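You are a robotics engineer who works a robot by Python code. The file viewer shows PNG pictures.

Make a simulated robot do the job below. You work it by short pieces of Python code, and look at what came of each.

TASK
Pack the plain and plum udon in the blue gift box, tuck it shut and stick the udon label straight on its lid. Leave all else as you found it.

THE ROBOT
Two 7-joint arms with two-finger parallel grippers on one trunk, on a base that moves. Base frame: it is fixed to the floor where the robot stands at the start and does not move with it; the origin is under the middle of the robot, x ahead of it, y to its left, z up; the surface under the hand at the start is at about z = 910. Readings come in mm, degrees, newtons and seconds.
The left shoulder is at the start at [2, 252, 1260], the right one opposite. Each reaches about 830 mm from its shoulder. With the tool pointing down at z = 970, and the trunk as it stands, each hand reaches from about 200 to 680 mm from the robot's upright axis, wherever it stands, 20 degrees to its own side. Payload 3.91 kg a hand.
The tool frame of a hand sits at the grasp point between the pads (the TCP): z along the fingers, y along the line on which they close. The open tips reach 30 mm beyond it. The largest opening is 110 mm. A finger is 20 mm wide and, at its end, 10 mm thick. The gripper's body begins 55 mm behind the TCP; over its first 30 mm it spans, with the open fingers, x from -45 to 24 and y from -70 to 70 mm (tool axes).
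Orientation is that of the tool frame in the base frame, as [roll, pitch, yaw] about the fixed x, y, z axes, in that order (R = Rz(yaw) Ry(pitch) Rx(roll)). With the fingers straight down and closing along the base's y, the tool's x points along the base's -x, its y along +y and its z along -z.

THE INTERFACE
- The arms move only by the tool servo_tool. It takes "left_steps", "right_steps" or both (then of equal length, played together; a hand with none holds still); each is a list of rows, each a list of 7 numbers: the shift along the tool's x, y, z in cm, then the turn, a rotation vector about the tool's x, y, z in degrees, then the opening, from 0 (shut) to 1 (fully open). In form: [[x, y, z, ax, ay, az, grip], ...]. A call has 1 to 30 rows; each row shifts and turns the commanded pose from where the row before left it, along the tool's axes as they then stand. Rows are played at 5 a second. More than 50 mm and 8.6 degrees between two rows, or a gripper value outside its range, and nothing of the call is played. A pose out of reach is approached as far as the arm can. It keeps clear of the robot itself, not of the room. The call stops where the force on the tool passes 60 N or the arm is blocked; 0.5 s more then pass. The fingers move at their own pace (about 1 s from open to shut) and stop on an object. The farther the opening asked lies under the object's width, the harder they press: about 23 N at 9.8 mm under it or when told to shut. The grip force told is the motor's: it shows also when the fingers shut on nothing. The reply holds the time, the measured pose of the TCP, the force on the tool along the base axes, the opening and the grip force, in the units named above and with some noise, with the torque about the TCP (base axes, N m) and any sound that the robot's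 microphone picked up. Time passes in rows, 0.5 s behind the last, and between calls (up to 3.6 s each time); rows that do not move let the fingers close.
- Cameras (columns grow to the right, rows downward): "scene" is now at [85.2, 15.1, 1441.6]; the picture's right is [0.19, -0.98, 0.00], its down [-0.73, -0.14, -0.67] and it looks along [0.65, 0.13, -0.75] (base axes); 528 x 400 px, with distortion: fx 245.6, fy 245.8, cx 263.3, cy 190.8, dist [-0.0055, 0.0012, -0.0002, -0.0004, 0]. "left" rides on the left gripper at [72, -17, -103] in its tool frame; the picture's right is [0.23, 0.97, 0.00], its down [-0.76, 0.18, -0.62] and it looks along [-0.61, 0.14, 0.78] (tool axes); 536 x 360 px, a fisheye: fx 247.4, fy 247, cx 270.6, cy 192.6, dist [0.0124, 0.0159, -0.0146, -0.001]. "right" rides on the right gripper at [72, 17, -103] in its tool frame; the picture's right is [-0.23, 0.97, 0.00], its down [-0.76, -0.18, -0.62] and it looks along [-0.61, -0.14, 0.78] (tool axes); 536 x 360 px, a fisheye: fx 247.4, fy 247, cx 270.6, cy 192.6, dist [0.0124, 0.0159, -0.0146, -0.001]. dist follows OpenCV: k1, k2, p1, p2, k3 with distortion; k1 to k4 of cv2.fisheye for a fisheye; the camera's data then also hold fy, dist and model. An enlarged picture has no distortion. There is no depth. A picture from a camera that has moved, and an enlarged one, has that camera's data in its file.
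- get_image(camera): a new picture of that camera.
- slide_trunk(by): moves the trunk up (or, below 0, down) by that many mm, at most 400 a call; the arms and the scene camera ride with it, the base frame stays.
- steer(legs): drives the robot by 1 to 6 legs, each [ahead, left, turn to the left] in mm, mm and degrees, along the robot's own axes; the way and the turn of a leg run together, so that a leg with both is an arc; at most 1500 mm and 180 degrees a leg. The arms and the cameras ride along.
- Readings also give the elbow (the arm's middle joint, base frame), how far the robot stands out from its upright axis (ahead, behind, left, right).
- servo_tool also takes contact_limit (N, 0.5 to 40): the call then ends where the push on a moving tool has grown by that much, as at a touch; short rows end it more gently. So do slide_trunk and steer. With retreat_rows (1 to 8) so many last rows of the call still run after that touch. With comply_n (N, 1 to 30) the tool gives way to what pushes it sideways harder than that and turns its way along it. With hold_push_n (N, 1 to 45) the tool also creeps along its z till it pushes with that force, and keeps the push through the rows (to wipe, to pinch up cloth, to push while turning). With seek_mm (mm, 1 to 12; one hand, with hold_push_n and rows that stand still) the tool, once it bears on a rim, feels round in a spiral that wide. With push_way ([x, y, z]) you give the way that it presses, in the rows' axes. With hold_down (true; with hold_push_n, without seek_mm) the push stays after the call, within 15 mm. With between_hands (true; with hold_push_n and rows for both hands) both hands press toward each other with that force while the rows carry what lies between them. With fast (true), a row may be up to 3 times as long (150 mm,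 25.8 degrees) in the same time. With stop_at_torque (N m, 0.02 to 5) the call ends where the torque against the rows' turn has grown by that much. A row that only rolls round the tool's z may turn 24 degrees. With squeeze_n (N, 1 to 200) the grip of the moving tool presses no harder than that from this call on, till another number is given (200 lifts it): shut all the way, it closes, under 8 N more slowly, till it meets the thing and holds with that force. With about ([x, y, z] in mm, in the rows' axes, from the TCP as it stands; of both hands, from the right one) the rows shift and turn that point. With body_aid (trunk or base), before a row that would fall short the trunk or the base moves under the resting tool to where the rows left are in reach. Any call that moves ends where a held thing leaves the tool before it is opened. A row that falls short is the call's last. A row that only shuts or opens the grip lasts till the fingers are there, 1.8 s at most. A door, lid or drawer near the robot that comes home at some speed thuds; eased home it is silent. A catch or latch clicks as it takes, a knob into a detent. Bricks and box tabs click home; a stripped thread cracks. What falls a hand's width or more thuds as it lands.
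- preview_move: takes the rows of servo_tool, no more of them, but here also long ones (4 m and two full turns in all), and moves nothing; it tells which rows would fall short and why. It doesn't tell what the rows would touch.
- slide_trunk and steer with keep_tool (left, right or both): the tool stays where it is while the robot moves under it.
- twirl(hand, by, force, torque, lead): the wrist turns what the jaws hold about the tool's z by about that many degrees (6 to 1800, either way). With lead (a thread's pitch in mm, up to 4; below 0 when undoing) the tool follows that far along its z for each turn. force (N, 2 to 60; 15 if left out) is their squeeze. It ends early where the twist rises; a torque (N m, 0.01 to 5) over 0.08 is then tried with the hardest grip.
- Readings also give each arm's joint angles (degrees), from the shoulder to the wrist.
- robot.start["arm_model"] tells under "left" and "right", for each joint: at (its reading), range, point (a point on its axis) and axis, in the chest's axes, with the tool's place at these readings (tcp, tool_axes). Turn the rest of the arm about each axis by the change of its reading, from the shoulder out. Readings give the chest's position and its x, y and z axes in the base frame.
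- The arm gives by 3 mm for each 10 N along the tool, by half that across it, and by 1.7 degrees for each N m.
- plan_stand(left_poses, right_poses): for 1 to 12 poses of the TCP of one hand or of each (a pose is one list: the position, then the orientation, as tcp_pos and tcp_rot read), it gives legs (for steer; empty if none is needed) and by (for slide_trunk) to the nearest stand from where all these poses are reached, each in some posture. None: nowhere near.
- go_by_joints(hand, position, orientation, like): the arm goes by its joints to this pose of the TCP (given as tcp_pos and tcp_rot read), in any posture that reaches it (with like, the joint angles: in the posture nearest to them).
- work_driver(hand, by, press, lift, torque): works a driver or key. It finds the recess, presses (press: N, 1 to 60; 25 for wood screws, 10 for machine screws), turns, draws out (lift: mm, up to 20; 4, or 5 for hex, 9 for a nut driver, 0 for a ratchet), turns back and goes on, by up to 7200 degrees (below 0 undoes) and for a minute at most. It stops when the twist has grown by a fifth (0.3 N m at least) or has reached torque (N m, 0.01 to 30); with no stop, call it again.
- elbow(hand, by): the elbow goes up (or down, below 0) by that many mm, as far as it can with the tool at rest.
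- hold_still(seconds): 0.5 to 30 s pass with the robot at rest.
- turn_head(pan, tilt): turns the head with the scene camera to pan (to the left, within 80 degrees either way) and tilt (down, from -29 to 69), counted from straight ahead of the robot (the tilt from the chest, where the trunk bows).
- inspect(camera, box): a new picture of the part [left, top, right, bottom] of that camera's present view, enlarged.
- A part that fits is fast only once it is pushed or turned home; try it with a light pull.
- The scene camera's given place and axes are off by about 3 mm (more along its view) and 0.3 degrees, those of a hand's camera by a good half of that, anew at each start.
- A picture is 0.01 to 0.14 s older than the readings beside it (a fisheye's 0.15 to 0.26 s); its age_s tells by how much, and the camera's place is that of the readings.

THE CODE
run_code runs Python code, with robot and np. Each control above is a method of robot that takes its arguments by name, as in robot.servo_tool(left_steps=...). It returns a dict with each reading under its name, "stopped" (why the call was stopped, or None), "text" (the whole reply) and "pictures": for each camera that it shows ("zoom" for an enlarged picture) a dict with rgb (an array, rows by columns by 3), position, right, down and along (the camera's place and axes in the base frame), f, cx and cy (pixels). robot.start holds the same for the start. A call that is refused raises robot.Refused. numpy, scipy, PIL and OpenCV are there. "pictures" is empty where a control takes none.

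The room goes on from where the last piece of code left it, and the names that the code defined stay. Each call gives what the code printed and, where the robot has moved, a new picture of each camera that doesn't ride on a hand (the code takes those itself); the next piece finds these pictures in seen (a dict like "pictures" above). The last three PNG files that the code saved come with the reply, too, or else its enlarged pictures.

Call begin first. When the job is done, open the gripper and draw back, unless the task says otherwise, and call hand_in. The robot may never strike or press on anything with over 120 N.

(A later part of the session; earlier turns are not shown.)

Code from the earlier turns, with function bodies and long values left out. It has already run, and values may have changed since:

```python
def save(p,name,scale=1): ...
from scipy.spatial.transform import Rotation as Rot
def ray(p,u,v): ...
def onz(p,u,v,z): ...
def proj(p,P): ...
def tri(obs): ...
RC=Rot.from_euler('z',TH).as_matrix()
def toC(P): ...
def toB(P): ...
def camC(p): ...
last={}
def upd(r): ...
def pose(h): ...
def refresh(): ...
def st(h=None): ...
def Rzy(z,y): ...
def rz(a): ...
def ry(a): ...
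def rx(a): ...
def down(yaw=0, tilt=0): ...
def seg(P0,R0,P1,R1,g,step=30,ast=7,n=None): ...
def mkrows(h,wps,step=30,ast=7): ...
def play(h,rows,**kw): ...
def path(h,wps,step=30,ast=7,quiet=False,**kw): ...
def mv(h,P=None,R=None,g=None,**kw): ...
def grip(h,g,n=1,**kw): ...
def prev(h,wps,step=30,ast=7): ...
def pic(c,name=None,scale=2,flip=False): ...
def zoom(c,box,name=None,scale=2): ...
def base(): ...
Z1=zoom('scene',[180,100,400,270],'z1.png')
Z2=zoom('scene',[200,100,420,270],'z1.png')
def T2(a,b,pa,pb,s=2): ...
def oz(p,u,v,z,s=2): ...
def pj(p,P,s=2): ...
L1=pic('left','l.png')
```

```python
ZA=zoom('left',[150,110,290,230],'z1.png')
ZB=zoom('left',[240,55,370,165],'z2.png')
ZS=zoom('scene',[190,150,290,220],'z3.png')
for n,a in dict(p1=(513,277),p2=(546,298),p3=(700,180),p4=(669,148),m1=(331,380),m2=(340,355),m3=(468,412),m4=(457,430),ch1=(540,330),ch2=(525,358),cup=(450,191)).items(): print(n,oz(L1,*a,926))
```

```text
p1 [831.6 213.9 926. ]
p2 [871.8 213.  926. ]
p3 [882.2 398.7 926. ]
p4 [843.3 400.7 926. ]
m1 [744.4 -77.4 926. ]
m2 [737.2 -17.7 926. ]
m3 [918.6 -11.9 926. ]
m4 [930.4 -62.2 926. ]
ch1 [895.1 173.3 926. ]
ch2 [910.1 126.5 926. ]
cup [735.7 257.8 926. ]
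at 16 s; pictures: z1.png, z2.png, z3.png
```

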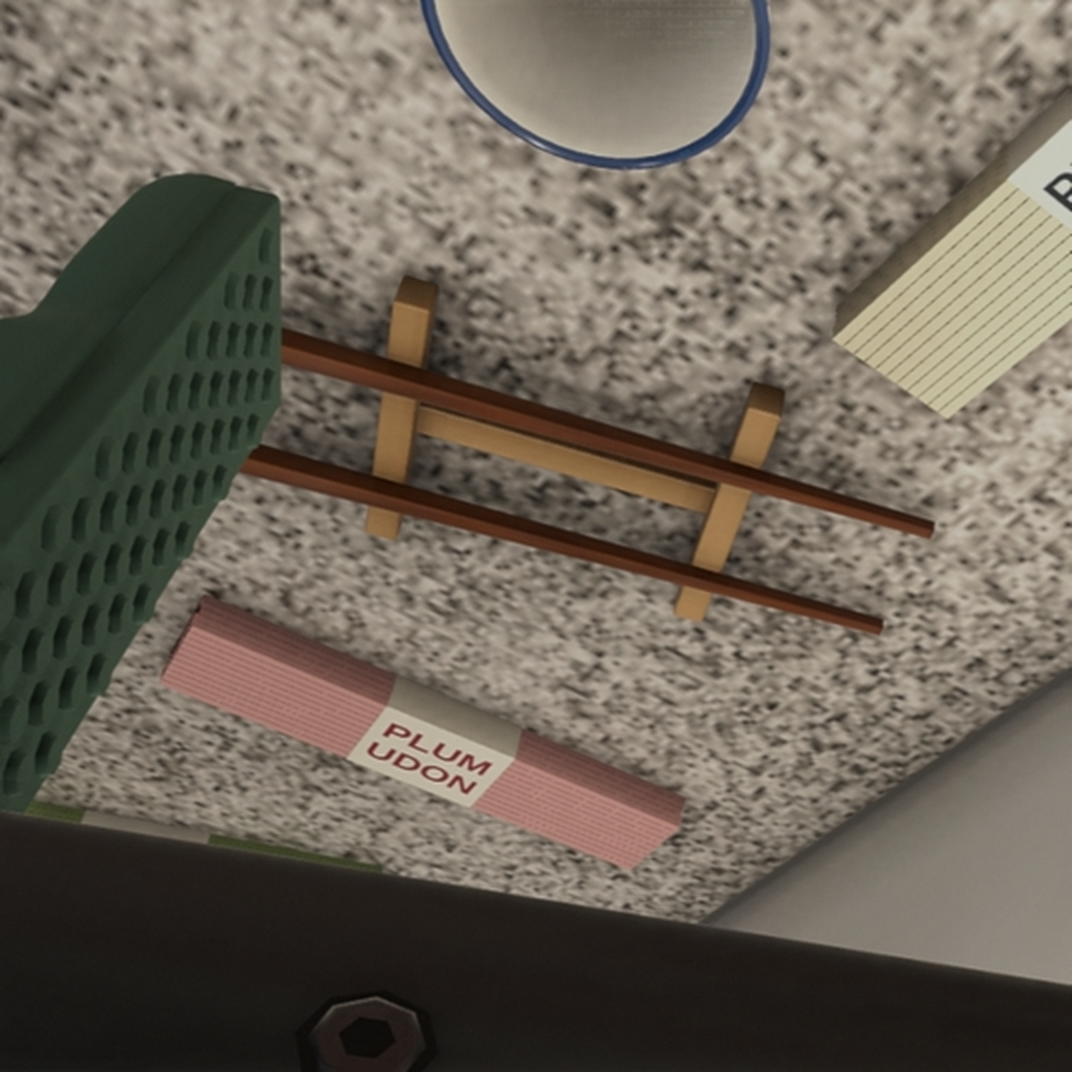

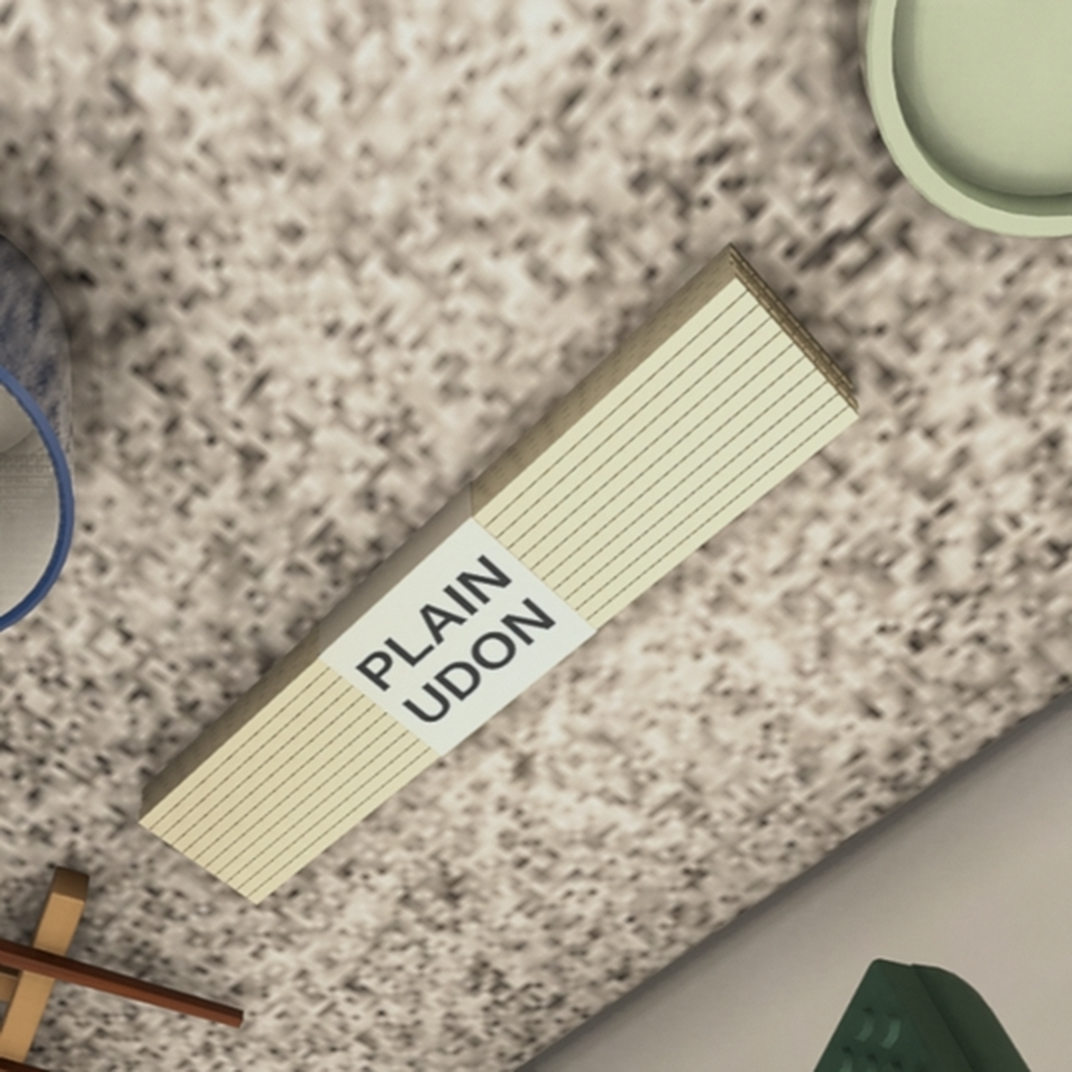

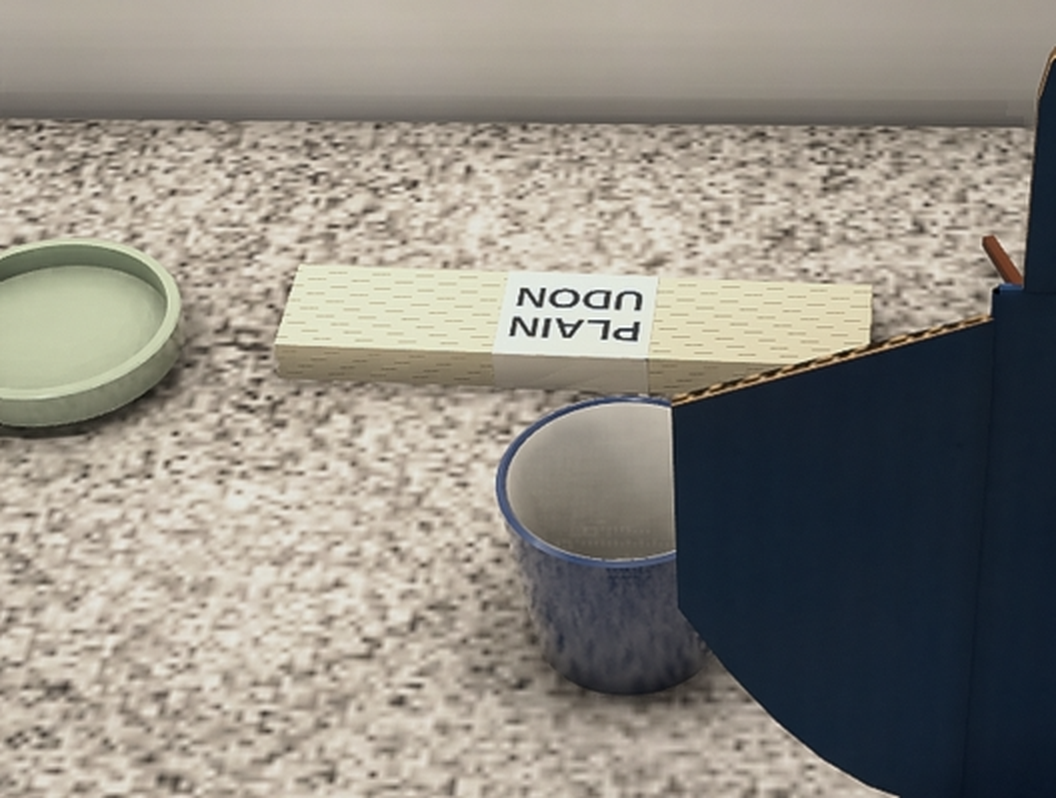

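```python
for n,a,b in [('nearL',(727,270),(276,345)),('farL',(858,411),(301,263)),('farR',(257,904),(871,285)),('band nL',(470,518),(495,353)),('band fR',(444,755),(658,277)),('nearL bot',(731,243),(280,378))]:
    print(n,*T2(a,b,ZB,ZS))
for n,a in dict(a=(161,680),b=(196,625),c=(681,828),d=(633,870)).items(): print(n,oz(ZA,*a,926))
for n,a in dict(a=(201,601),b=(684,801),rest1=(366,535),rest2=(678,615)).items(): print(n,oz(ZA,*a,910))
print(oz(ZA,881,628,935),oz(ZA,250,462,935))
def eul(R): return Rot.from_matrix(RC@R).as_euler('xyz',degrees=True)
def ps(P,R): return [float(x) for x in [*toB(P),*eul(R)]]
print(robot.plan_stand(left_poses=[ps([857,307,935],down(-93)),ps([857,307,1100],down(-93))])['text'])
print(robot.plan_stand(right_poses=[ps([830,-45,935],down(0)),ps([830,-45,1260],down(0))])['text'])
print(robot.plan_stand(left_poses=[ps([830,-45,935],down(0)),ps([830,-45,1260],down(0))])['text'])
```

```text
nearL [843.5 397.5 921.7] [2.2, 2.2]
farL [887.2 395.8 920.6] [2.2, 2.2]
farR [876.4 206.5 921.8] [1.0, 1.0]
band nL [841.8 327.1 920.5] [1.5, 1.5]
band fR [881.4 276.5 920.8] [1.0, 1.0]
nearL bot [846.5 398.2 905.9] [1.6, 1.6]
a [740.3 -69.7 926. ]
b [739.6 -30.1 926. ]
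c [927.1 -24.  926. ]
d [928.7 -64.2 926. ]
a [739.  -38.7 910. ]
b [928.7 -29.2 910. ]
rest1 [769.8  32.8 910. ]
rest2 [868.2  67.2 910. ]
[907.9 133.5 935. ] [725.2  69.9 935. ]
legs: [[0.0, 0.0, -60.0]]
by: -100.0
legs: [[0.0, -150.0, 0.0], [0.0, 0.0, 60.0]]
by: 0.0
legs: [[0.0, -150.0, 0.0], [0.0, 0.0, -90.0]]
by: 0.0
at 16 s; pictures: scene
```

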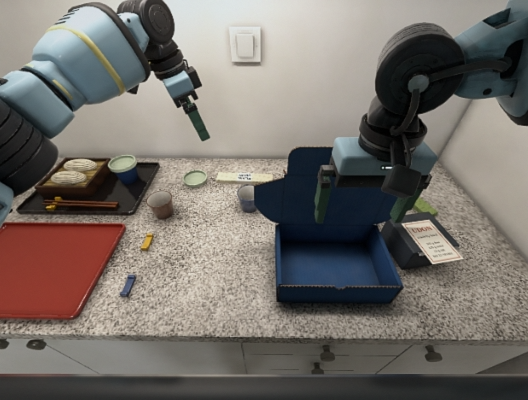

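```python
mv('left',[720,420,1170],down(-70,0))
r=upd(robot.steer(legs=[[0,0,-45]],keep_tool='left'));st();base()
upd(robot.turn_head(pan=45,tilt=42))
prev('left',[([858,303,1100],down(-93)),([858,303,943],down(-93))])
```

```text
left P [ 722.2  418.4 1171.2] z [-0.0, -0.0, -1.0] y [0.94, 0.34, -0.0] F [0.4 1.3 0.2] w 110.1 gf 0.0 elb [ 442.4  536.  1300.7] q [104.7, 13.6, -81.2, 42.0, 87.0, -101.6, -41.7]
left P [ 724.1  411.9 1170.4] z [0.0, 0.0, -1.0] y [0.94, 0.33, 0.0] F [-0.1 -0.1 -0.8] w 110.1 gf 0.0 elb [ 533.7  632.7 1265.4] q [100.0, 94.0, -73.9, 103.9, 94.3, -107.7, -14.8]
right P [ 259.2 -118.6 1188.8] z [0.0, -0.0, -1.0] y [0.71, 0.71, -0.0] F [-0.8 -0.   0.1] w 110.0 gf 0.2 elb [ -24.9 -214.1 1453.8] q [143.6, 32.8, -121.1, 117.6, -57.2, 72.3, -111.3]
base [109.3 232.1] hd -45.2 out [401.0, 280.0, 644.0, 486.0] trunk [-510.0, 4.0] chest [ 101.5  241.4 1260.2]
every row is in reach
at 25 s; pictures: scene
```

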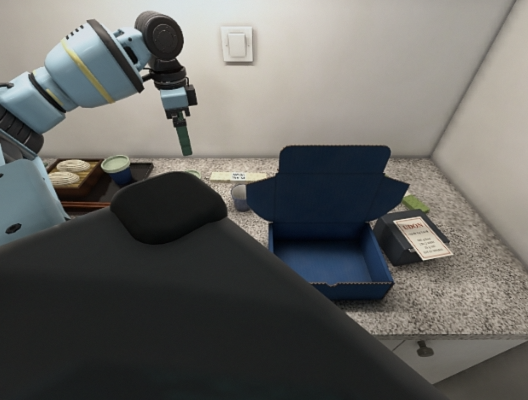

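```python
path('left',[([850,310,1100],down(-93),0.7),([858,303,1020],down(-93))])
refresh(); st('left')
L2=pic('left','l.png')
print(pj(L2,[[843.3,399,925],[883,397,925],[872,209,925],[832,211,925]]))
```

```text
left P [ 858.3  301.2 1019. ] z [0.01, 0.0, -1.0] y [1.0, -0.05, 0.01] F [0.4 0.4 0.8] w 76.9 gf 0.1 elb [ 615.   495.3 1227.4] q [86.5, 65.4, -80.2, 64.3, 85.8, -87.0, -49.3]
left P [ 858.1  301.  1018.9] z [0.01, 0.0, -1.0] y [1.0, -0.05, 0.01] F [-0.  -0.6 -0.6] w 76.9 gf 0.1 elb [ 615.   495.3 1227.4] q [86.4, 65.4, -80.2, 64.3, 85.8, -87.0, -49.2]
[[549.4 -10.4]
 [654.4  17.8]
 [537.2 400.2]
 [461.8 387. ]]
at 28 s; pictures: scene, l.png
```

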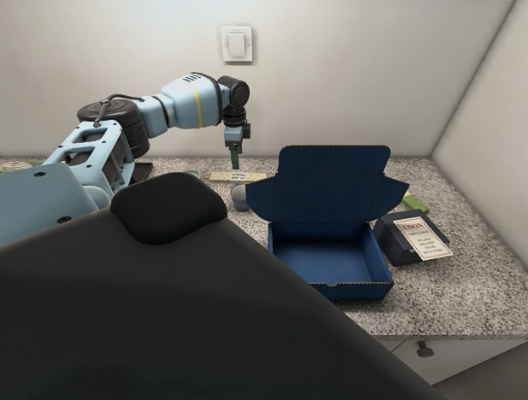

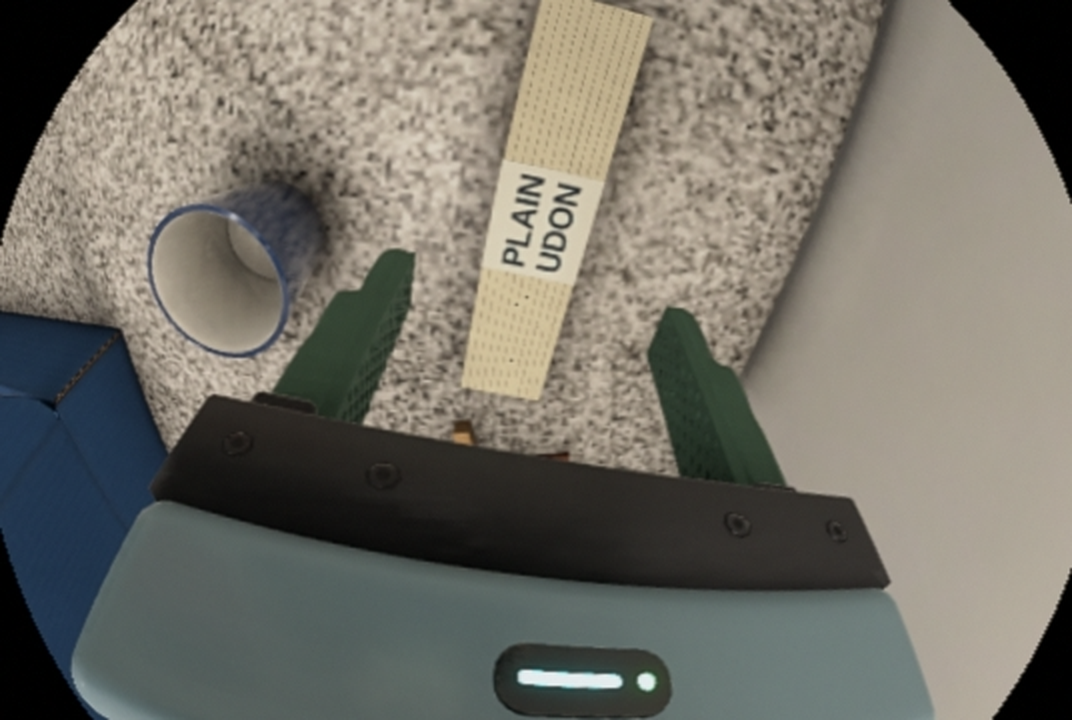

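```python
mv('left',[858,303,955],down(-93),step=20)
mv('left',[858,303,936],down(-93),step=4,contact_limit=4)
```

```text
left P [856.6 305.  956. ] z [-0.01, 0.0, -1.0] y [1.0, -0.05, -0.01] F [ 0.1  0.4 -0.4] w 76.9 gf 0.1 elb [ 613.4  486.7 1204.8] q [79.2, 63.4, -80.3, 60.8, 86.3, -79.8, -50.8]
left P [858.2 303.4 939.4] z [-0.0, -0.0, -1.0] y [1.0, -0.05, -0.0] F [-0.7 -0.1 -0.9] w 76.9 gf 0.1 elb [ 613.7  480.4 1203.5] q [79.2, 62.5, -82.8, 59.0, 87.9, -77.0, -51.2]
STOPPED: stopped in row 6 (left hand): the force on the tool changed by as much as was asked; the commanded pose now lies on the row's line, as far along as the tool got
at 31 s; pictures: scene
```

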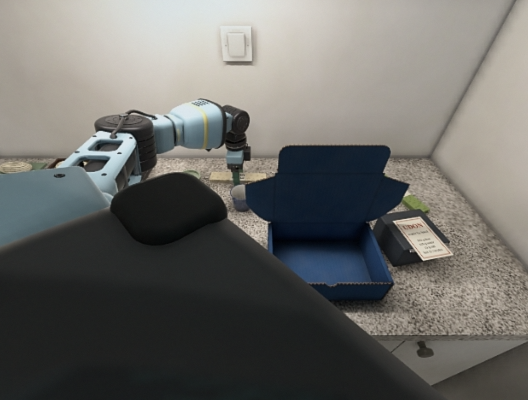

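```python
mv('left',[858,303,941.5],down(-93))
grip('left',0.0,n=2,squeeze_n=12)
L3=pic('left','l.png')
mv('left',[858,303,1040],down(-93),step=15)
refresh();st('left')
L3=pic('left','l2.png')
```

```text
left P [858.  302.  942.6] z [-0.01, 0.0, -1.0] y [1.0, -0.06, -0.01] F [0.5 0.5 0.4] w 76.9 gf 0.1 elb [ 617.2  480.4 1198.8] q [79.6, 62.3, -82.9, 59.1, 87.5, -77.6, -51.4]
left P [857.9 301.9 942.7] z [-0.01, 0.0, -1.0] y [1.0, -0.06, -0.01] F [ 1.4  0.3 -0.3] w 42.1 gf 10.1 elb [ 617.2  480.4 1198.8] q [79.6, 62.3, -82.9, 59.1, 87.5, -77.6, -51.4]
left P [ 857.3  302.9 1039.4] z [0.0, -0.0, -1.0] y [1.0, -0.05, 0.0] F [-0.3  0.3 -1.7] w 42.1 gf 11.1 elb [ 614.6  492.6 1228.2] q [88.1, 65.8, -78.8, 65.0, 85.2, -89.9, -48.9]
left P [ 857.4  302.9 1039.3] z [0.0, -0.0, -1.0] y [1.0, -0.05, 0.0] F [ 0.3  0.5 -1. ] w 42.1 gf 10.4 elb [ 614.6  492.6 1228.2] q [88.1, 65.8, -78.8, 64.9, 85.2, -89.9, -48.9]
at 36 s; pictures: scene, l.png, l2.png
```

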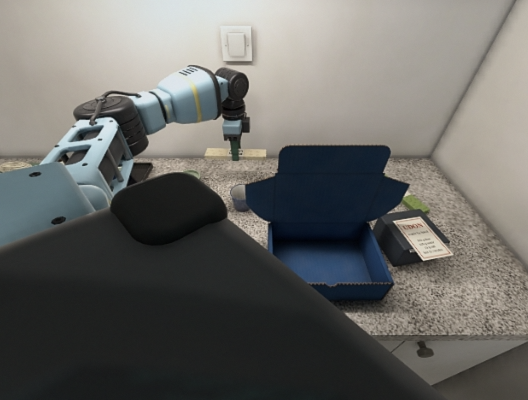

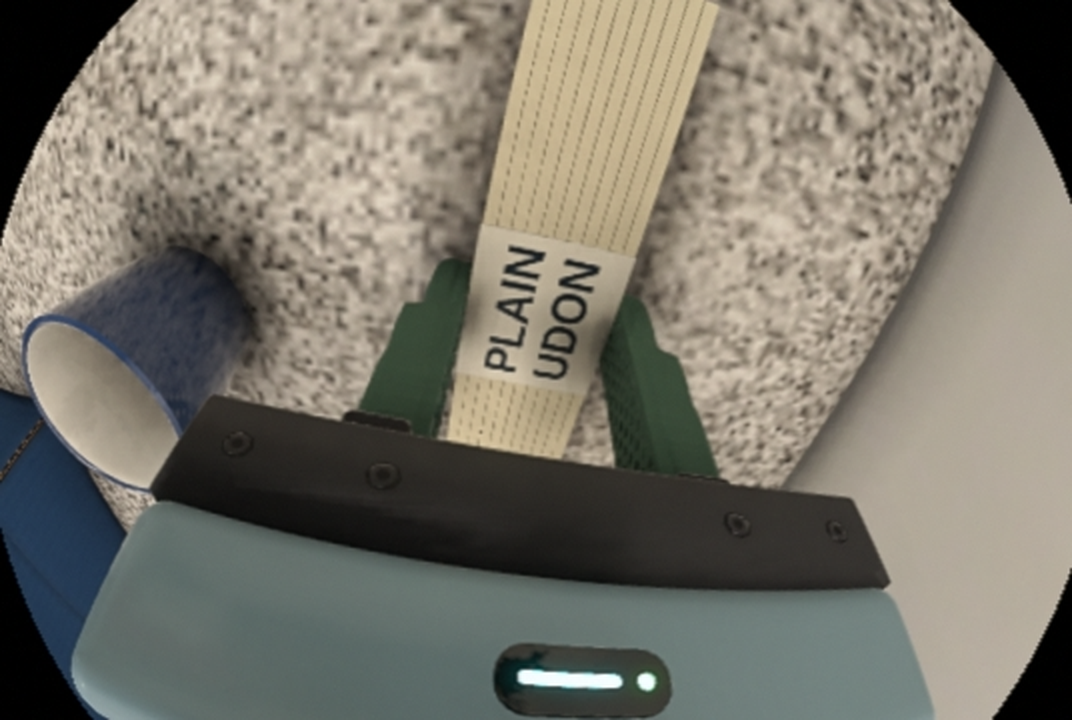

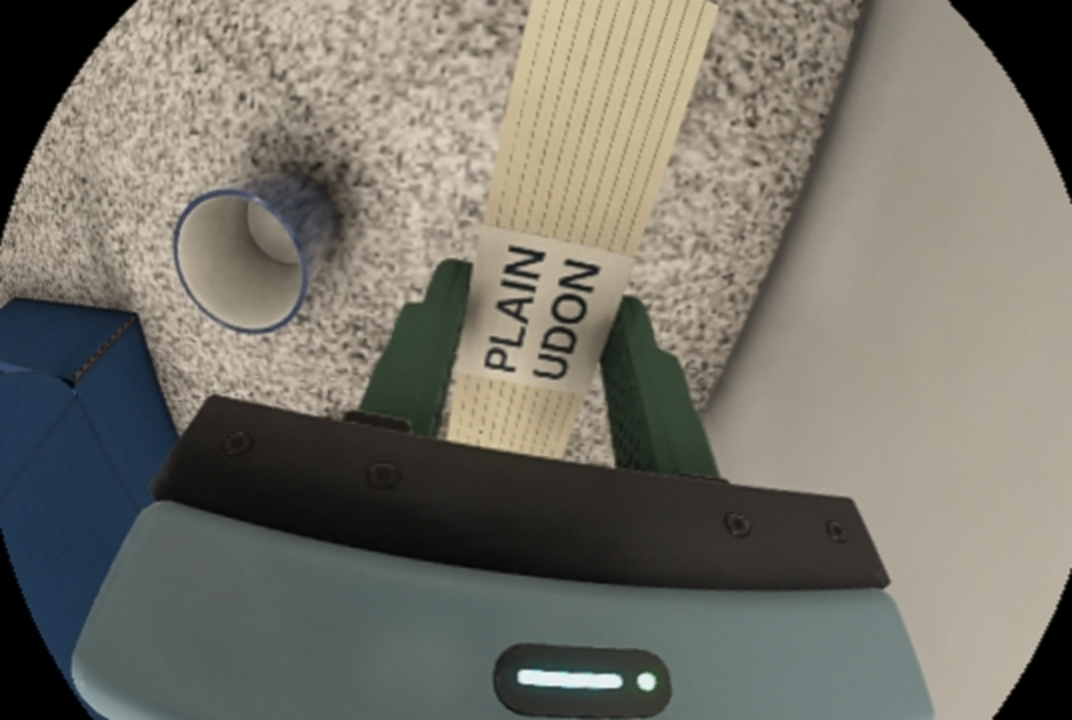

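```python
path('left',[([800,400,1090],down(-90)),([690,430,1090],down(-90))],step=25)
r=upd(robot.steer(legs=[[-35,-35,20]],keep_tool='left'));st();base()
upd(robot.turn_head(pan=10,tilt=48))
prev('left',[([520,400,1080],down(-90)),([500,81,1060],down(-90)),([525,81,945],down(-90))])
```

```text
left P [ 688.4  430.2 1090. ] z [-0.0, -0.0, -1.0] y [1.0, -0.0, -0.0] F [ 0.2 -0.5 -0.6] w 42.1 gf 10.6 elb [ 495.6  669.3 1270. ] q [88.2, 104.3, -76.7, 115.3, 93.8, -91.3, -33.4]
left P [ 688.9  431.3 1089.7] z [0.0, -0.01, -1.0] y [1.0, 0.01, 0.0] F [ 0.   0.5 -2. ] w 42.1 gf 10.8 elb [ 458.5  635.3 1244.5] q [93.1, 63.6, -77.7, 85.2, 87.0, -96.8, -43.2]
right P [ 322.3  -55.6 1187.5] z [0.0, -0.0, -1.0] y [0.42, 0.91, -0.0] F [-0.5 -0.2  0.1] w 110.0 gf 0.0 elb [  88.7 -241.8 1452.7] q [144.6, 33.0, -120.7, 117.9, -57.0, 72.6, -111.0]
base [ 64.4 223.1] hd -25.4 out [540.0, 280.0, 603.0, 487.0] trunk [-508.0, 7.0] chest [  53.2  229.2 1257.4]
every row is in reach
at 43 s; pictures: scene
```

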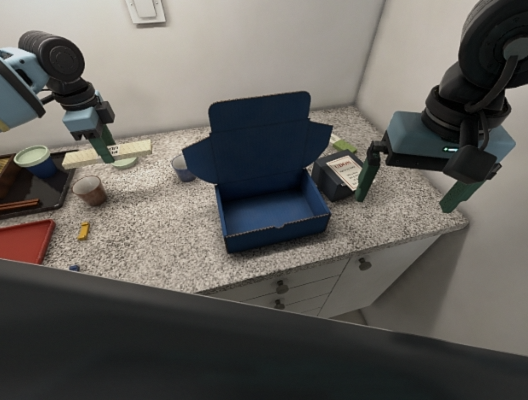

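```python
path('left',[([500,420,1080],down(-90)),([495,81,1060],down(-90)),([515,81,1035],down(-90))],step=25)
refresh()
L4=pic('left','l.png')
upd(robot.turn_head(pan=10,tilt=48))
Z3=zoom('scene',[170,70,370,270],'z1.png')
```

```text
left P [ 515.1   79.4 1034.4] z [-0.0, -0.0, -1.0] y [1.0, -0.0, -0.0] F [-0.4 -0.5 -1.5] w 42.1 gf 10.9 elb [ 495.8  390.6 1214.5] q [88.0, 19.3, -83.5, 86.9, 81.5, -92.8, 2.1]
at 50 s; pictures: scene, l.png, z1.png
```

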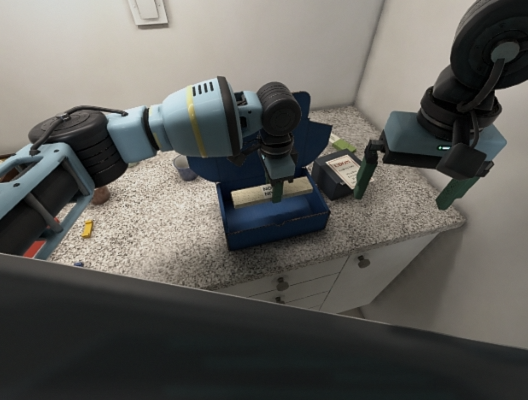

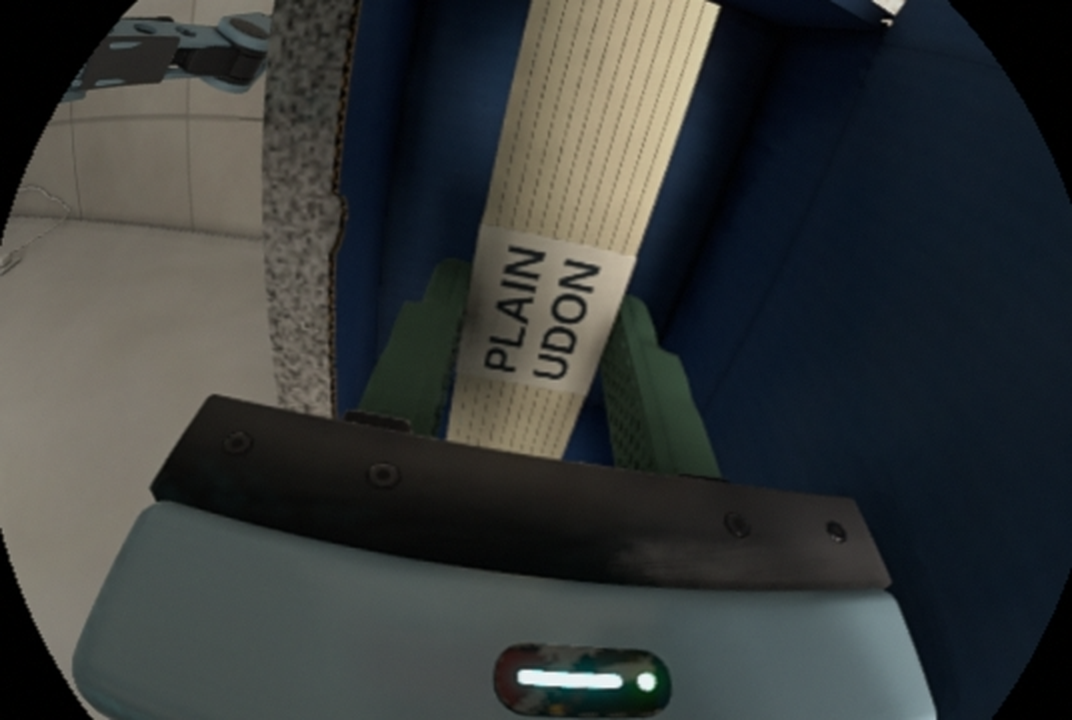

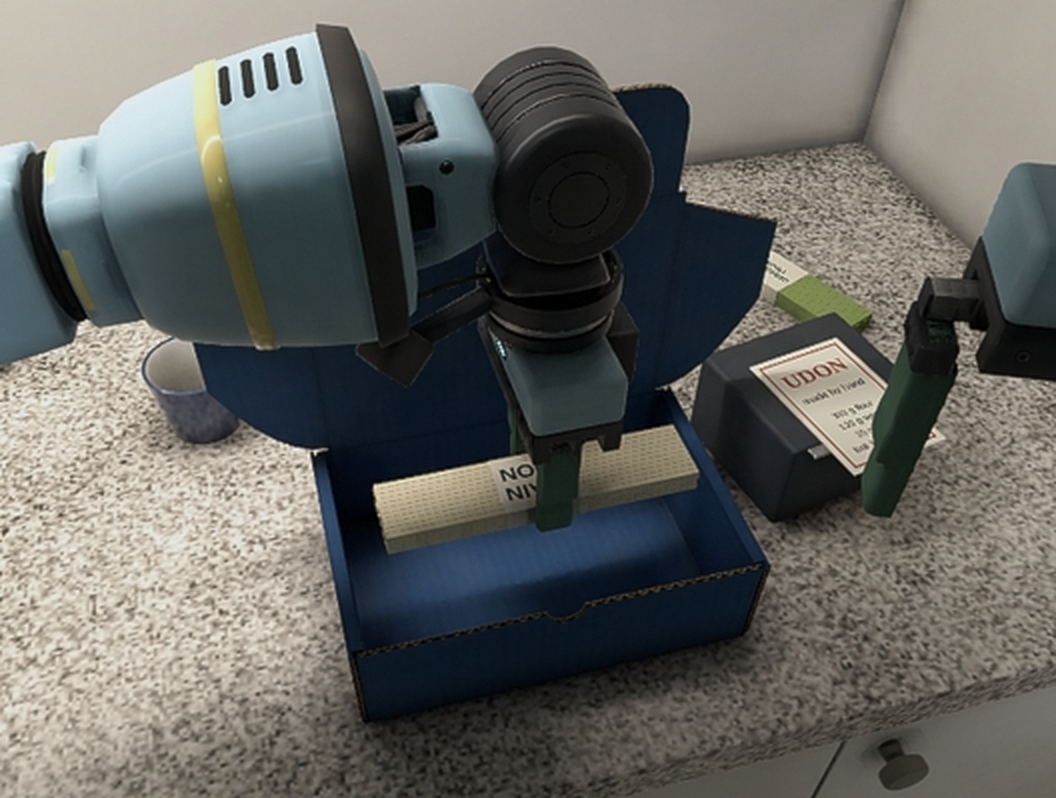

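```python
for n,a,z in [('bL front top',(384,536),1019),('bR front top',(700,472),1019),('bL back',(372,486),1019),('bR back',(678,424),1019),('FL top',(351,653),980),('FR top',(768,564),980),('BL',(314,451),980),('BR',(675,390),980),('FLb',(363,721),909),('FRb',(745,635),909)]: print(n,oz(Z3,*a,z))
for n,a,z in [('end',(719,3),1019),('band',(484,225),1019),('band',(636,257),1019),('band',(456,375),1019),('band',(588,393),1019),('notch',(345,205),975),('BL inner',(880,22),980)]: print(n,oz(L4,*a,z))
```

```text
bL front top [ 492.3  173.3 1019. ]
bR front top [ 491.2  -14.4 1019. ]
bL back [ 530.7  173.2 1019. ]
bR back [ 532.   -17.1 1019. ]
FL top [447.8 203.6 980. ]
FR top [443.9 -43.9 980. ]
BL [606.5 201.8 980. ]
BR [599.4 -47.9 980. ]
FLb [445.2 204.9 909. ]
FRb [441.2 -42.2 909. ]
end [ 533.1  176.7 1019. ]
band [ 493.4  107.9 1019. ]
band [ 533.7  108.4 1019. ]
band [ 492.8   58.4 1019. ]
band [ 534.3   60.8 1019. ]
notch [441.1  89.9 975. ]
BL inner [599.9 204.8 980. ]
at 50 s; pictures: none, as the robot has not moved
```

```python
mv('left',[520,82,960],down(-90.5),step=10,contact_limit=5)
if not last['stopped']: mv('left',[520,82,940],down(-90.5),step=3,contact_limit=3)
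Z3=zoom('scene',[170,70,370,270],'z1.png')
```

```text
left P [520.8  84.  959.8] z [-0.0, 0.01, -1.0] y [1.0, -0.0, -0.0] F [-0.3 -0.6 -1. ] w 42.1 gf 10.8 elb [ 487.5  388.5 1182.1] q [82.2, 18.6, -87.7, 82.9, 76.5, -86.3, -0.3]
left P [520.6  82.6 946. ] z [-0.0, -0.0, -1.0] y [1.0, -0.01, -0.0] F [ 0.9 -0.4  0.6] w 42.1 gf 10.5 elb [ 485.3  389.  1170.7] q [80.8, 18.4, -88.0, 82.0, 75.4, -84.7, -1.4]
STOPPED: stopped in row 7 (left hand): the force on the tool changed by as much as was asked; the commanded pose now lies on the row's line, as far along as the tool got
at 55 s; pictures: scene, z1.png
```

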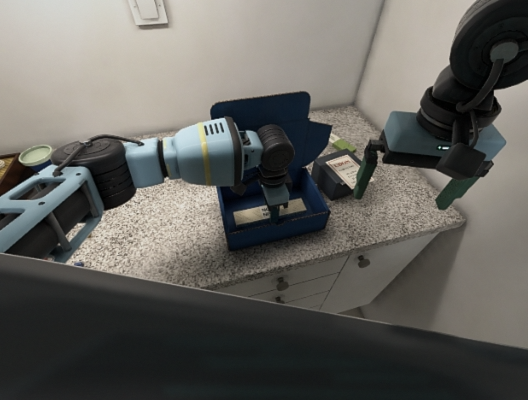

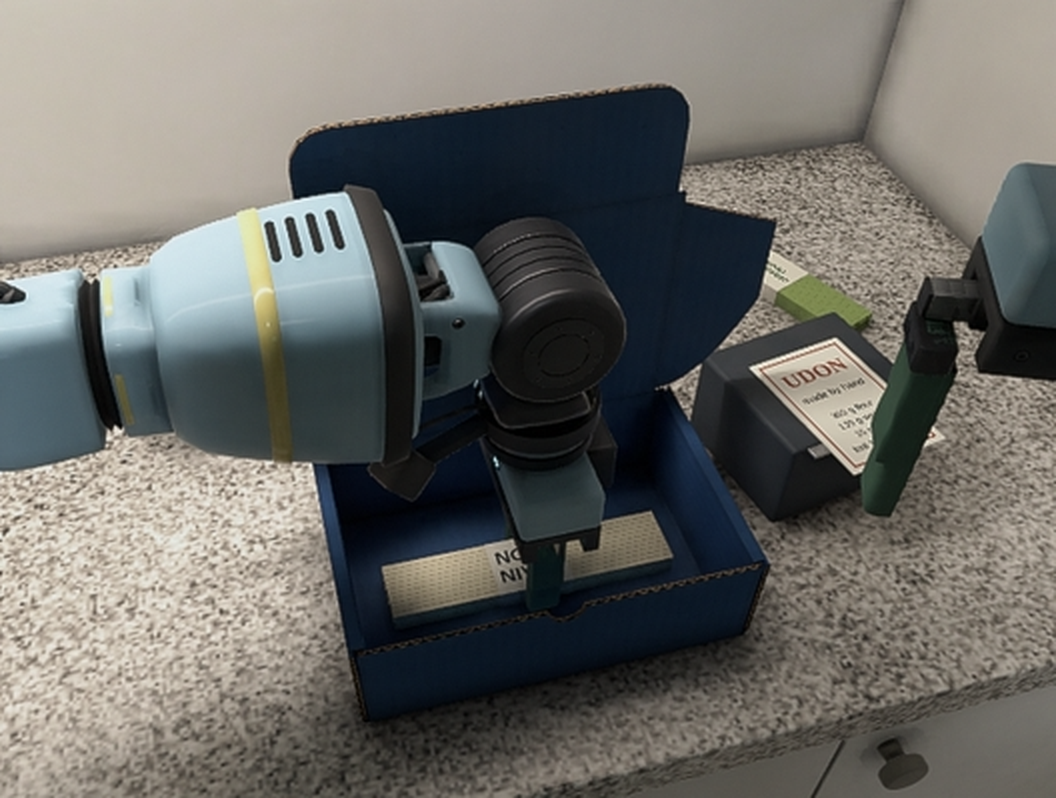

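```python
grip('left',0.5,n=2)
mv('left',[520,82,975],down(-90.5),step=15)
grip('left',0.0,n=2)
path('left',[([482,80,975],down(-90.5)),([482,80,948],down(-90.5))],step=10,contact_limit=4)
if not last['stopped']:
    mv('left',[523,80,948],down(-90.5),step=5,contact_limit=5)
    mv('left',[505,80,950],down(-90.5))
    mv('left',[495,80,1060],down(-90.5))
Z3=zoom('scene',[170,70,370,270],'z1.png')
L4=pic('left','l.png')
```

```text
left P [520.6  82.6 945.9] z [-0.0, -0.0, -1.0] y [1.0, -0.01, -0.0] F [-0.7 -0.1 -0.4] w 55.1 gf 0.0 elb [ 485.3  389.  1170.7] q [80.8, 18.4, -88.0, 82.0, 75.4, -84.7, -1.3]
left P [518.8  81.3 975.6] z [-0.0, -0.0, -1.0] y [1.0, -0.01, -0.0] F [-0.3 -0.6  0.9] w 55.1 gf 0.1 elb [ 491.8  385.9 1184.3] q [83.0, 18.8, -86.3, 83.7, 77.1, -87.6, -0.5]
left P [520.6  81.4 976. ] z [-0.0, -0.0, -1.0] y [1.0, -0.01, -0.0] F [ 0.1 -1.3 -0.3] w 0.0 gf 10.3 elb [ 492.   389.  1183.4] q [83.0, 18.9, -86.2, 83.8, 77.0, -87.6, -0.6]
left P [481.3  80.9 946.2] z [0.0, 0.01, -1.0] y [1.0, -0.01, 0.0] F [-0.2  0.6 -0.1] w 0.0 gf 10.5 elb [ 487.4  383.4 1164.1] q [79.6, 18.2, -87.9, 88.9, 73.5, -86.7, 5.6]
left P [522.   80.3 947.4] z [-0.0, -0.0, -1.0] y [1.0, -0.01, -0.0] F [ 0.2 -0.1  0.8] w 0.0 gf 10.9 elb [ 486.2  385.3 1173. ] q [81.0, 18.0, -87.8, 81.3, 75.5, -84.8, -1.7]
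left P [504.3  79.3 949.7] z [0.0, -0.0, -1.0] y [1.0, -0.01, 0.0] F [0.3 0.4 0.2] w 0.0 gf 10.5 elb [ 487.5  382.7 1170.1] q [80.7, 18.2, -87.9, 84.8, 74.9, -85.5, 1.5]
left P [ 495.7   80.3 1060.7] z [0.0, -0.0, -1.0] y [1.0, -0.01, 0.0] F [-0.1 -0.4  0.2] w 0.0 gf 10.5 elb [ 496.4  388.8 1224.8] q [90.0, 19.3, -82.3, 90.7, 83.6, -95.3, 5.4]
at 67 s; pictures: scene, z1.png, l.png
```

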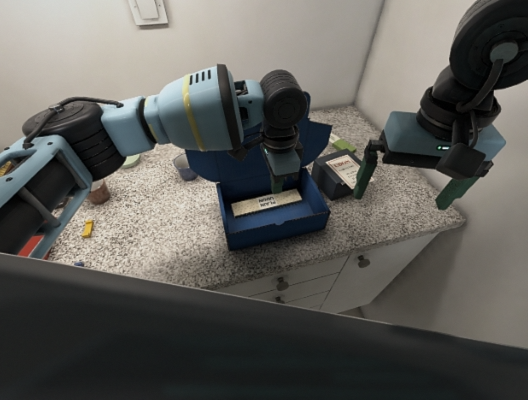

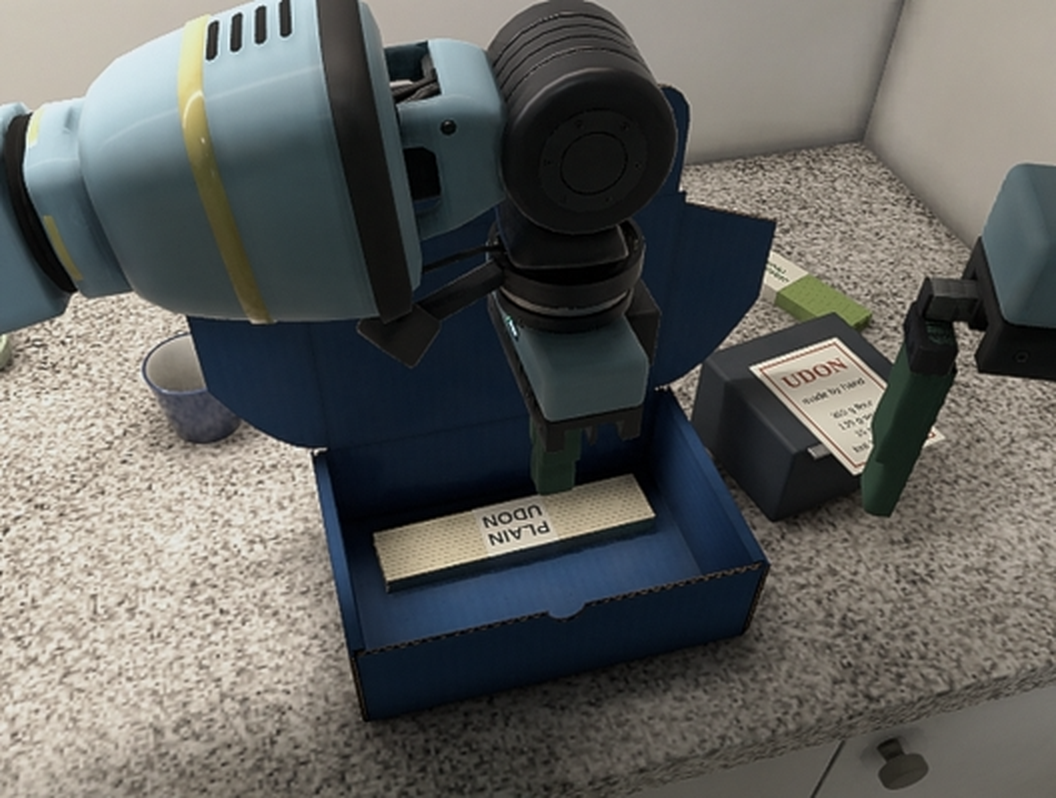

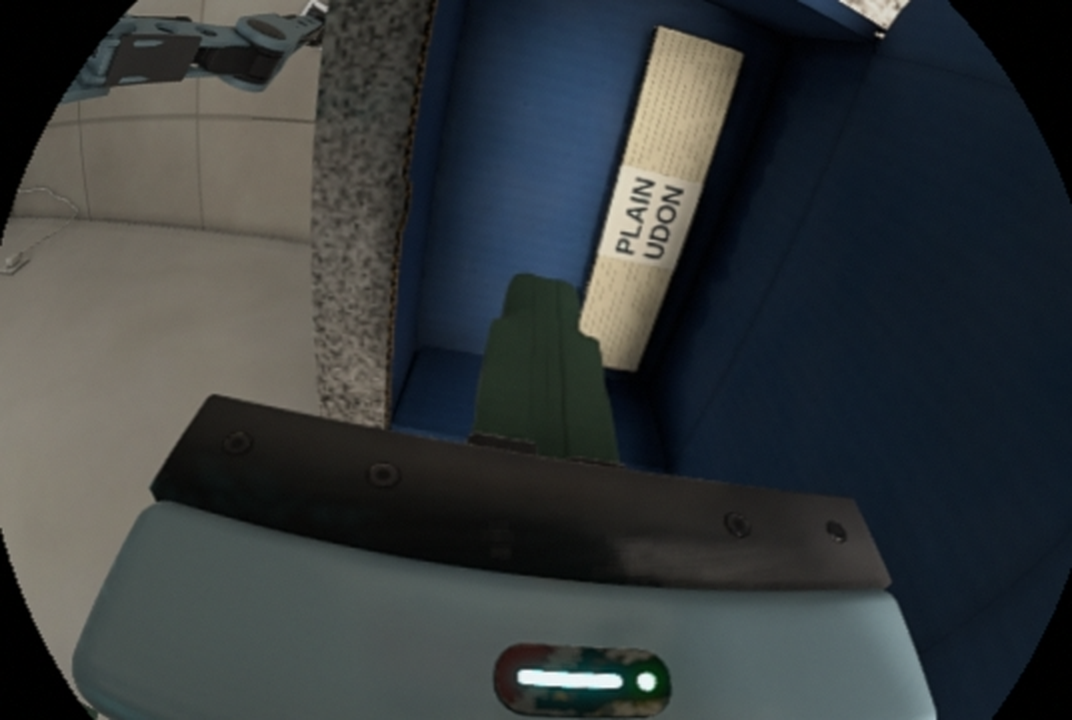

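```python
def rob(P,R=None):
    x,y,hd=last['robot x, y, heading']; b=toC([x,y,0]); Rb=rz(hd-12.1)
    return b+Rb@np.array(P,float), (None if R is None else Rb@R)
path('left',[([470,150,1150],down(-70),1.0),rob([380,270,1200],down(0))],step=35)
r=upd(robot.steer(legs=[[0,0,25]]));st();base()
upd(robot.turn_head(pan=80,tilt=25))
```

```text
left P [ 520.7  304.9 1200. ] z [-0.0, -0.0, -1.0] y [0.42, 0.91, -0.0] F [-0.3  0.6  0.4] w 109.7 gf 0.2 elb [ 469.6  596.  1304.5] q [107.6, 55.8, -79.8, 113.6, 103.7, -104.8, 60.4]
left P [ 443.3  493.2 1199.8] z [-0.0, -0.0, -1.0] y [-0.0, 1.0, -0.0] F [0.3 0.5 0.8] w 109.7 gf 0.0 elb [ 271.7  734.5 1302.3] q [107.6, 55.7, -79.8, 113.6, 103.6, -104.7, 60.4]
right P [ 415.9   84.4 1188.2] z [0.0, -0.0, -1.0] y [-0.01, 1.0, -0.0] F [-0.1  0.6 -0.1] w 110.0 gf 0.1 elb [ 283.6 -182.7 1461.5] q [142.3, 32.4, -121.6, 117.0, -57.4, 71.9, -111.7]
base [ 65.1 222.2] hd -0.1 out [432.0, 280.0, 581.0, 483.0] trunk [-514.0, 0.0] chest [  45.4  224.9 1262.6]
at 73 s; pictures: scene
```

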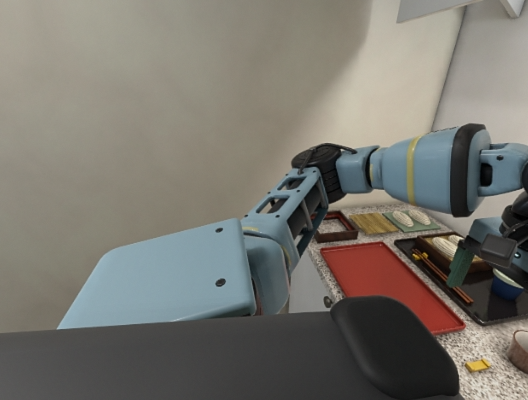

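```python
upd(robot.turn_head(pan=-40,tilt=35))
path('right',[([440,85,1270],down(0),0.7),([580,70,1270],down(0))])
r=upd(robot.steer(legs=[[0,0,50]],keep_tool='right'));st();base()
```

```text
right P [ 579.5   70.  1270.3] z [-0.0, 0.0, -1.0] y [0.0, 1.0, -0.0] F [-0.5  0.4  0.2] w 77.0 gf 0.1 elb [ 335.7 -114.5 1440.1] q [133.3, 19.5, -118.2, 68.9, -53.4, 90.6, -138.9]
left P [ 218.4  665.  1199.6] z [-0.0, -0.0, -1.0] y [-0.58, 0.82, 0.0] F [-0.1 -0.3 -0.1] w 109.7 gf 0.1 elb [ -61.9  760.7 1305.8] q [106.8, 55.5, -80.4, 113.1, 103.3, -104.4, 60.0]
right P [ 579.6   66.  1269.2] z [0.0, -0.0, -1.0] y [0.01, 1.0, -0.0] F [0.5 0.2 0.6] w 77.0 gf 0.1 elb [ 442.2 -194.5 1366.5] q [163.2, 72.0, -133.3, 108.5, -66.4, 105.1, -112.0]
base [ 61.  223.9] hd 35.5 out [432.0, 280.0, 580.0, 636.0] trunk [-517.0, -3.0] chest [  45.4  212.5 1264.4]
at 83 s; pictures: scene
```

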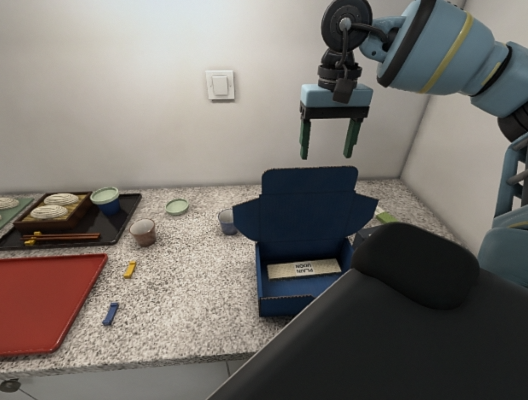

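```python
print(r['text'])
r=upd(robot.elbow(hand='right',by=-60)); st('right')
prev('right',[([700,20,1260],down(0))])
```

```text
clock: 82.6
left_tcp_pos: [74.2, 696.0, 1199.6]
left_tcp_rot: [180.0, -0.2, -132.5]
left_ft_force: [0.0, -0.3, -0.1]
left_ft_torque: [0.0, 0.01, 0.01]
left_width: 109.7
left_finger_force: 0.1
left_joint angles: [106.8, 55.5, -80.4, 113.1, 103.3, -104.4, 60.0]
left_elbow: [-220.0, 730.8, 1305.8]
right_tcp_pos: [552.9, 186.0, 1269.2]
right_tcp_rot: [-180.0, 0.1, -168.3]
right_ft_force: [0.4, 0.3, 0.6]
right_ft_torque: [-0.02, 0.0, -0.08]
right_width: 77.0
right_finger_force: 0.1
right_joint angles: [163.2, 72.0, -133.3, 108.5, -66.4, 105.1, -112.0]
right_elbow: [473.1, -97.5, 1366.5]
trunk travel left (down, up): [-517.0, -3.0]
robot x, y, heading: [12.7, 231.7, 47.6]
stands out: [432.0, 280.0, 580.0, 636.0]
chest position: [-0.2, 217.3, 1264.4]
chest axes: [[0.6724, 0.7325, -0.1067], [-0.7367, 0.6763, 0.0], [0.0721, 0.0786, 0.9943]]
head pan, tilt: [-40.0, 35.0]
stops so far: 1
cut short: leg 1
right P [ 575.7   62.7 1279.9] z [0.02, 0.01, -1.0] y [0.0, 1.0, 0.01] F [-0.7 -0.4  1.3] w 77.0 gf 0.1 elb [ 461.7 -193.8 1330.4] q [135.8, 76.2, -97.4, 108.8, -70.9, 114.7, -108.0]
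every row is in reach
at 84 s; pictures: scene
```

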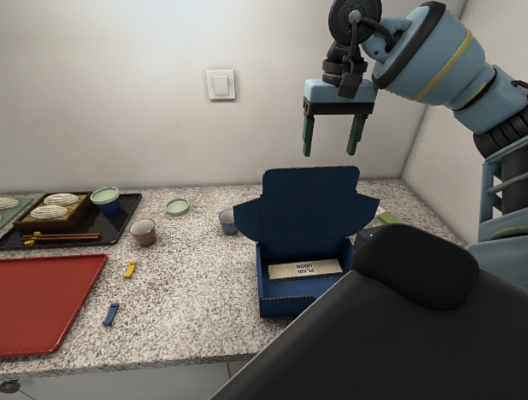

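```python
path('right',[([690,30,1265],down(0)),([725,10,1220],down(0))])
def goto(u,v,hd=None,**kw):
    x,y,h0=last['robot x, y, heading']; b=toC([x,y,0]); h0-=12.1
    d=rz(h0).T@(np.array([u,v,0])-b); legs=[]
    if np.hypot(d[0],d[1])>4: legs.append([float(d[0]),float(d[1]),0])
    if hd is not None and abs(hd-h0)>0.7: legs.append([0,0,float(hd-h0)])
    if legs:
        r=upd(robot.steer(legs=legs,**kw))
        if 'cut short' in r: print('CUT',r['cut short'])
    st();base()
goto(115,130,48,keep_tool='right')
refresh()
R1=pic('right','r.png')
```

```text
right P [ 727.8   11.6 1205.9] z [-0.01, -0.0, -1.0] y [0.01, 1.0, -0.0] F [ 0.3 -0.2 -0.6] w 77.0 gf 0.1 elb [ 486.6 -160.4 1311. ] q [119.9, 71.6, -97.9, 77.3, -85.8, 106.2, -138.4]
left P [ 176.9  591.7 1198.7] z [-0.0, -0.0, -1.0] y [-0.74, 0.67, 0.0] F [0.  0.6 0.5] w 109.7 gf 0.1 elb [-118.7  630.4 1307.2] q [106.9, 55.5, -80.4, 113.1, 103.3, -104.4, 60.0]
right P [ 725.6    7.4 1207. ] z [-0.01, -0.01, -1.0] y [0.01, 1.0, -0.01] F [ 0.4 -0.2 -0.4] w 77.0 gf 0.1 elb [ 572.8 -232.1 1279. ] q [121.9, 87.1, -93.5, 102.0, -83.5, 112.0, -116.1]
base [117.3 127.2] hd 47.4 out [433.0, 280.0, 580.0, 642.0] trunk [-517.0, -2.0] chest [ 101.7  115.  1264. ]
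at 92 s; pictures: scene, r.png
```

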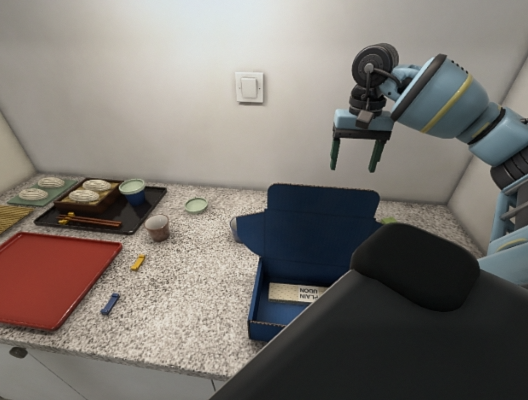

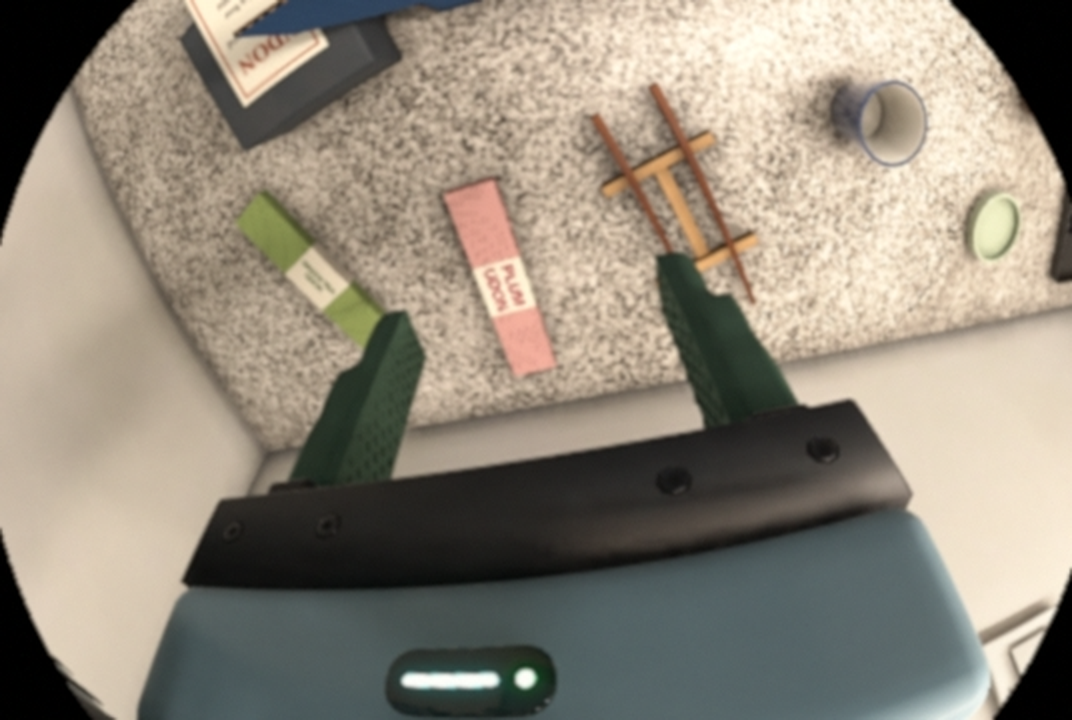

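```python
cs=[oz(R1,*a,925) for a in [(445,196),(495,182),(556,366),(516,377)]]
print(np.array(cs),np.mean(cs,0))
prev('right',[([830,-47,1150],down(2)),([834,-47,942],down(2))])
path('right',[([820,-47,1150],down(2)),([834,-47,1080],down(2))],step=25)
refresh()
R2=pic('right','r.png')
```

```text
[[743.1 -78.8 925. ]
 [742.6 -36.9 925. ]
 [927.6 -29.8 925. ]
 [931.7 -70.7 925. ]] [836.3 -54.  925. ]
every row is in reach
right P [ 832.4  -49.1 1086.4] z [0.01, 0.01, -1.0] y [-0.03, 1.0, 0.01] F [ 1.3 -0.3 -0.7] w 77.0 gf 0.2 elb [ 578.2 -228.  1264.8] q [106.5, 86.4, -98.5, 79.5, -89.6, 91.0, -141.4]
at 96 s; pictures: scene, r.png
```

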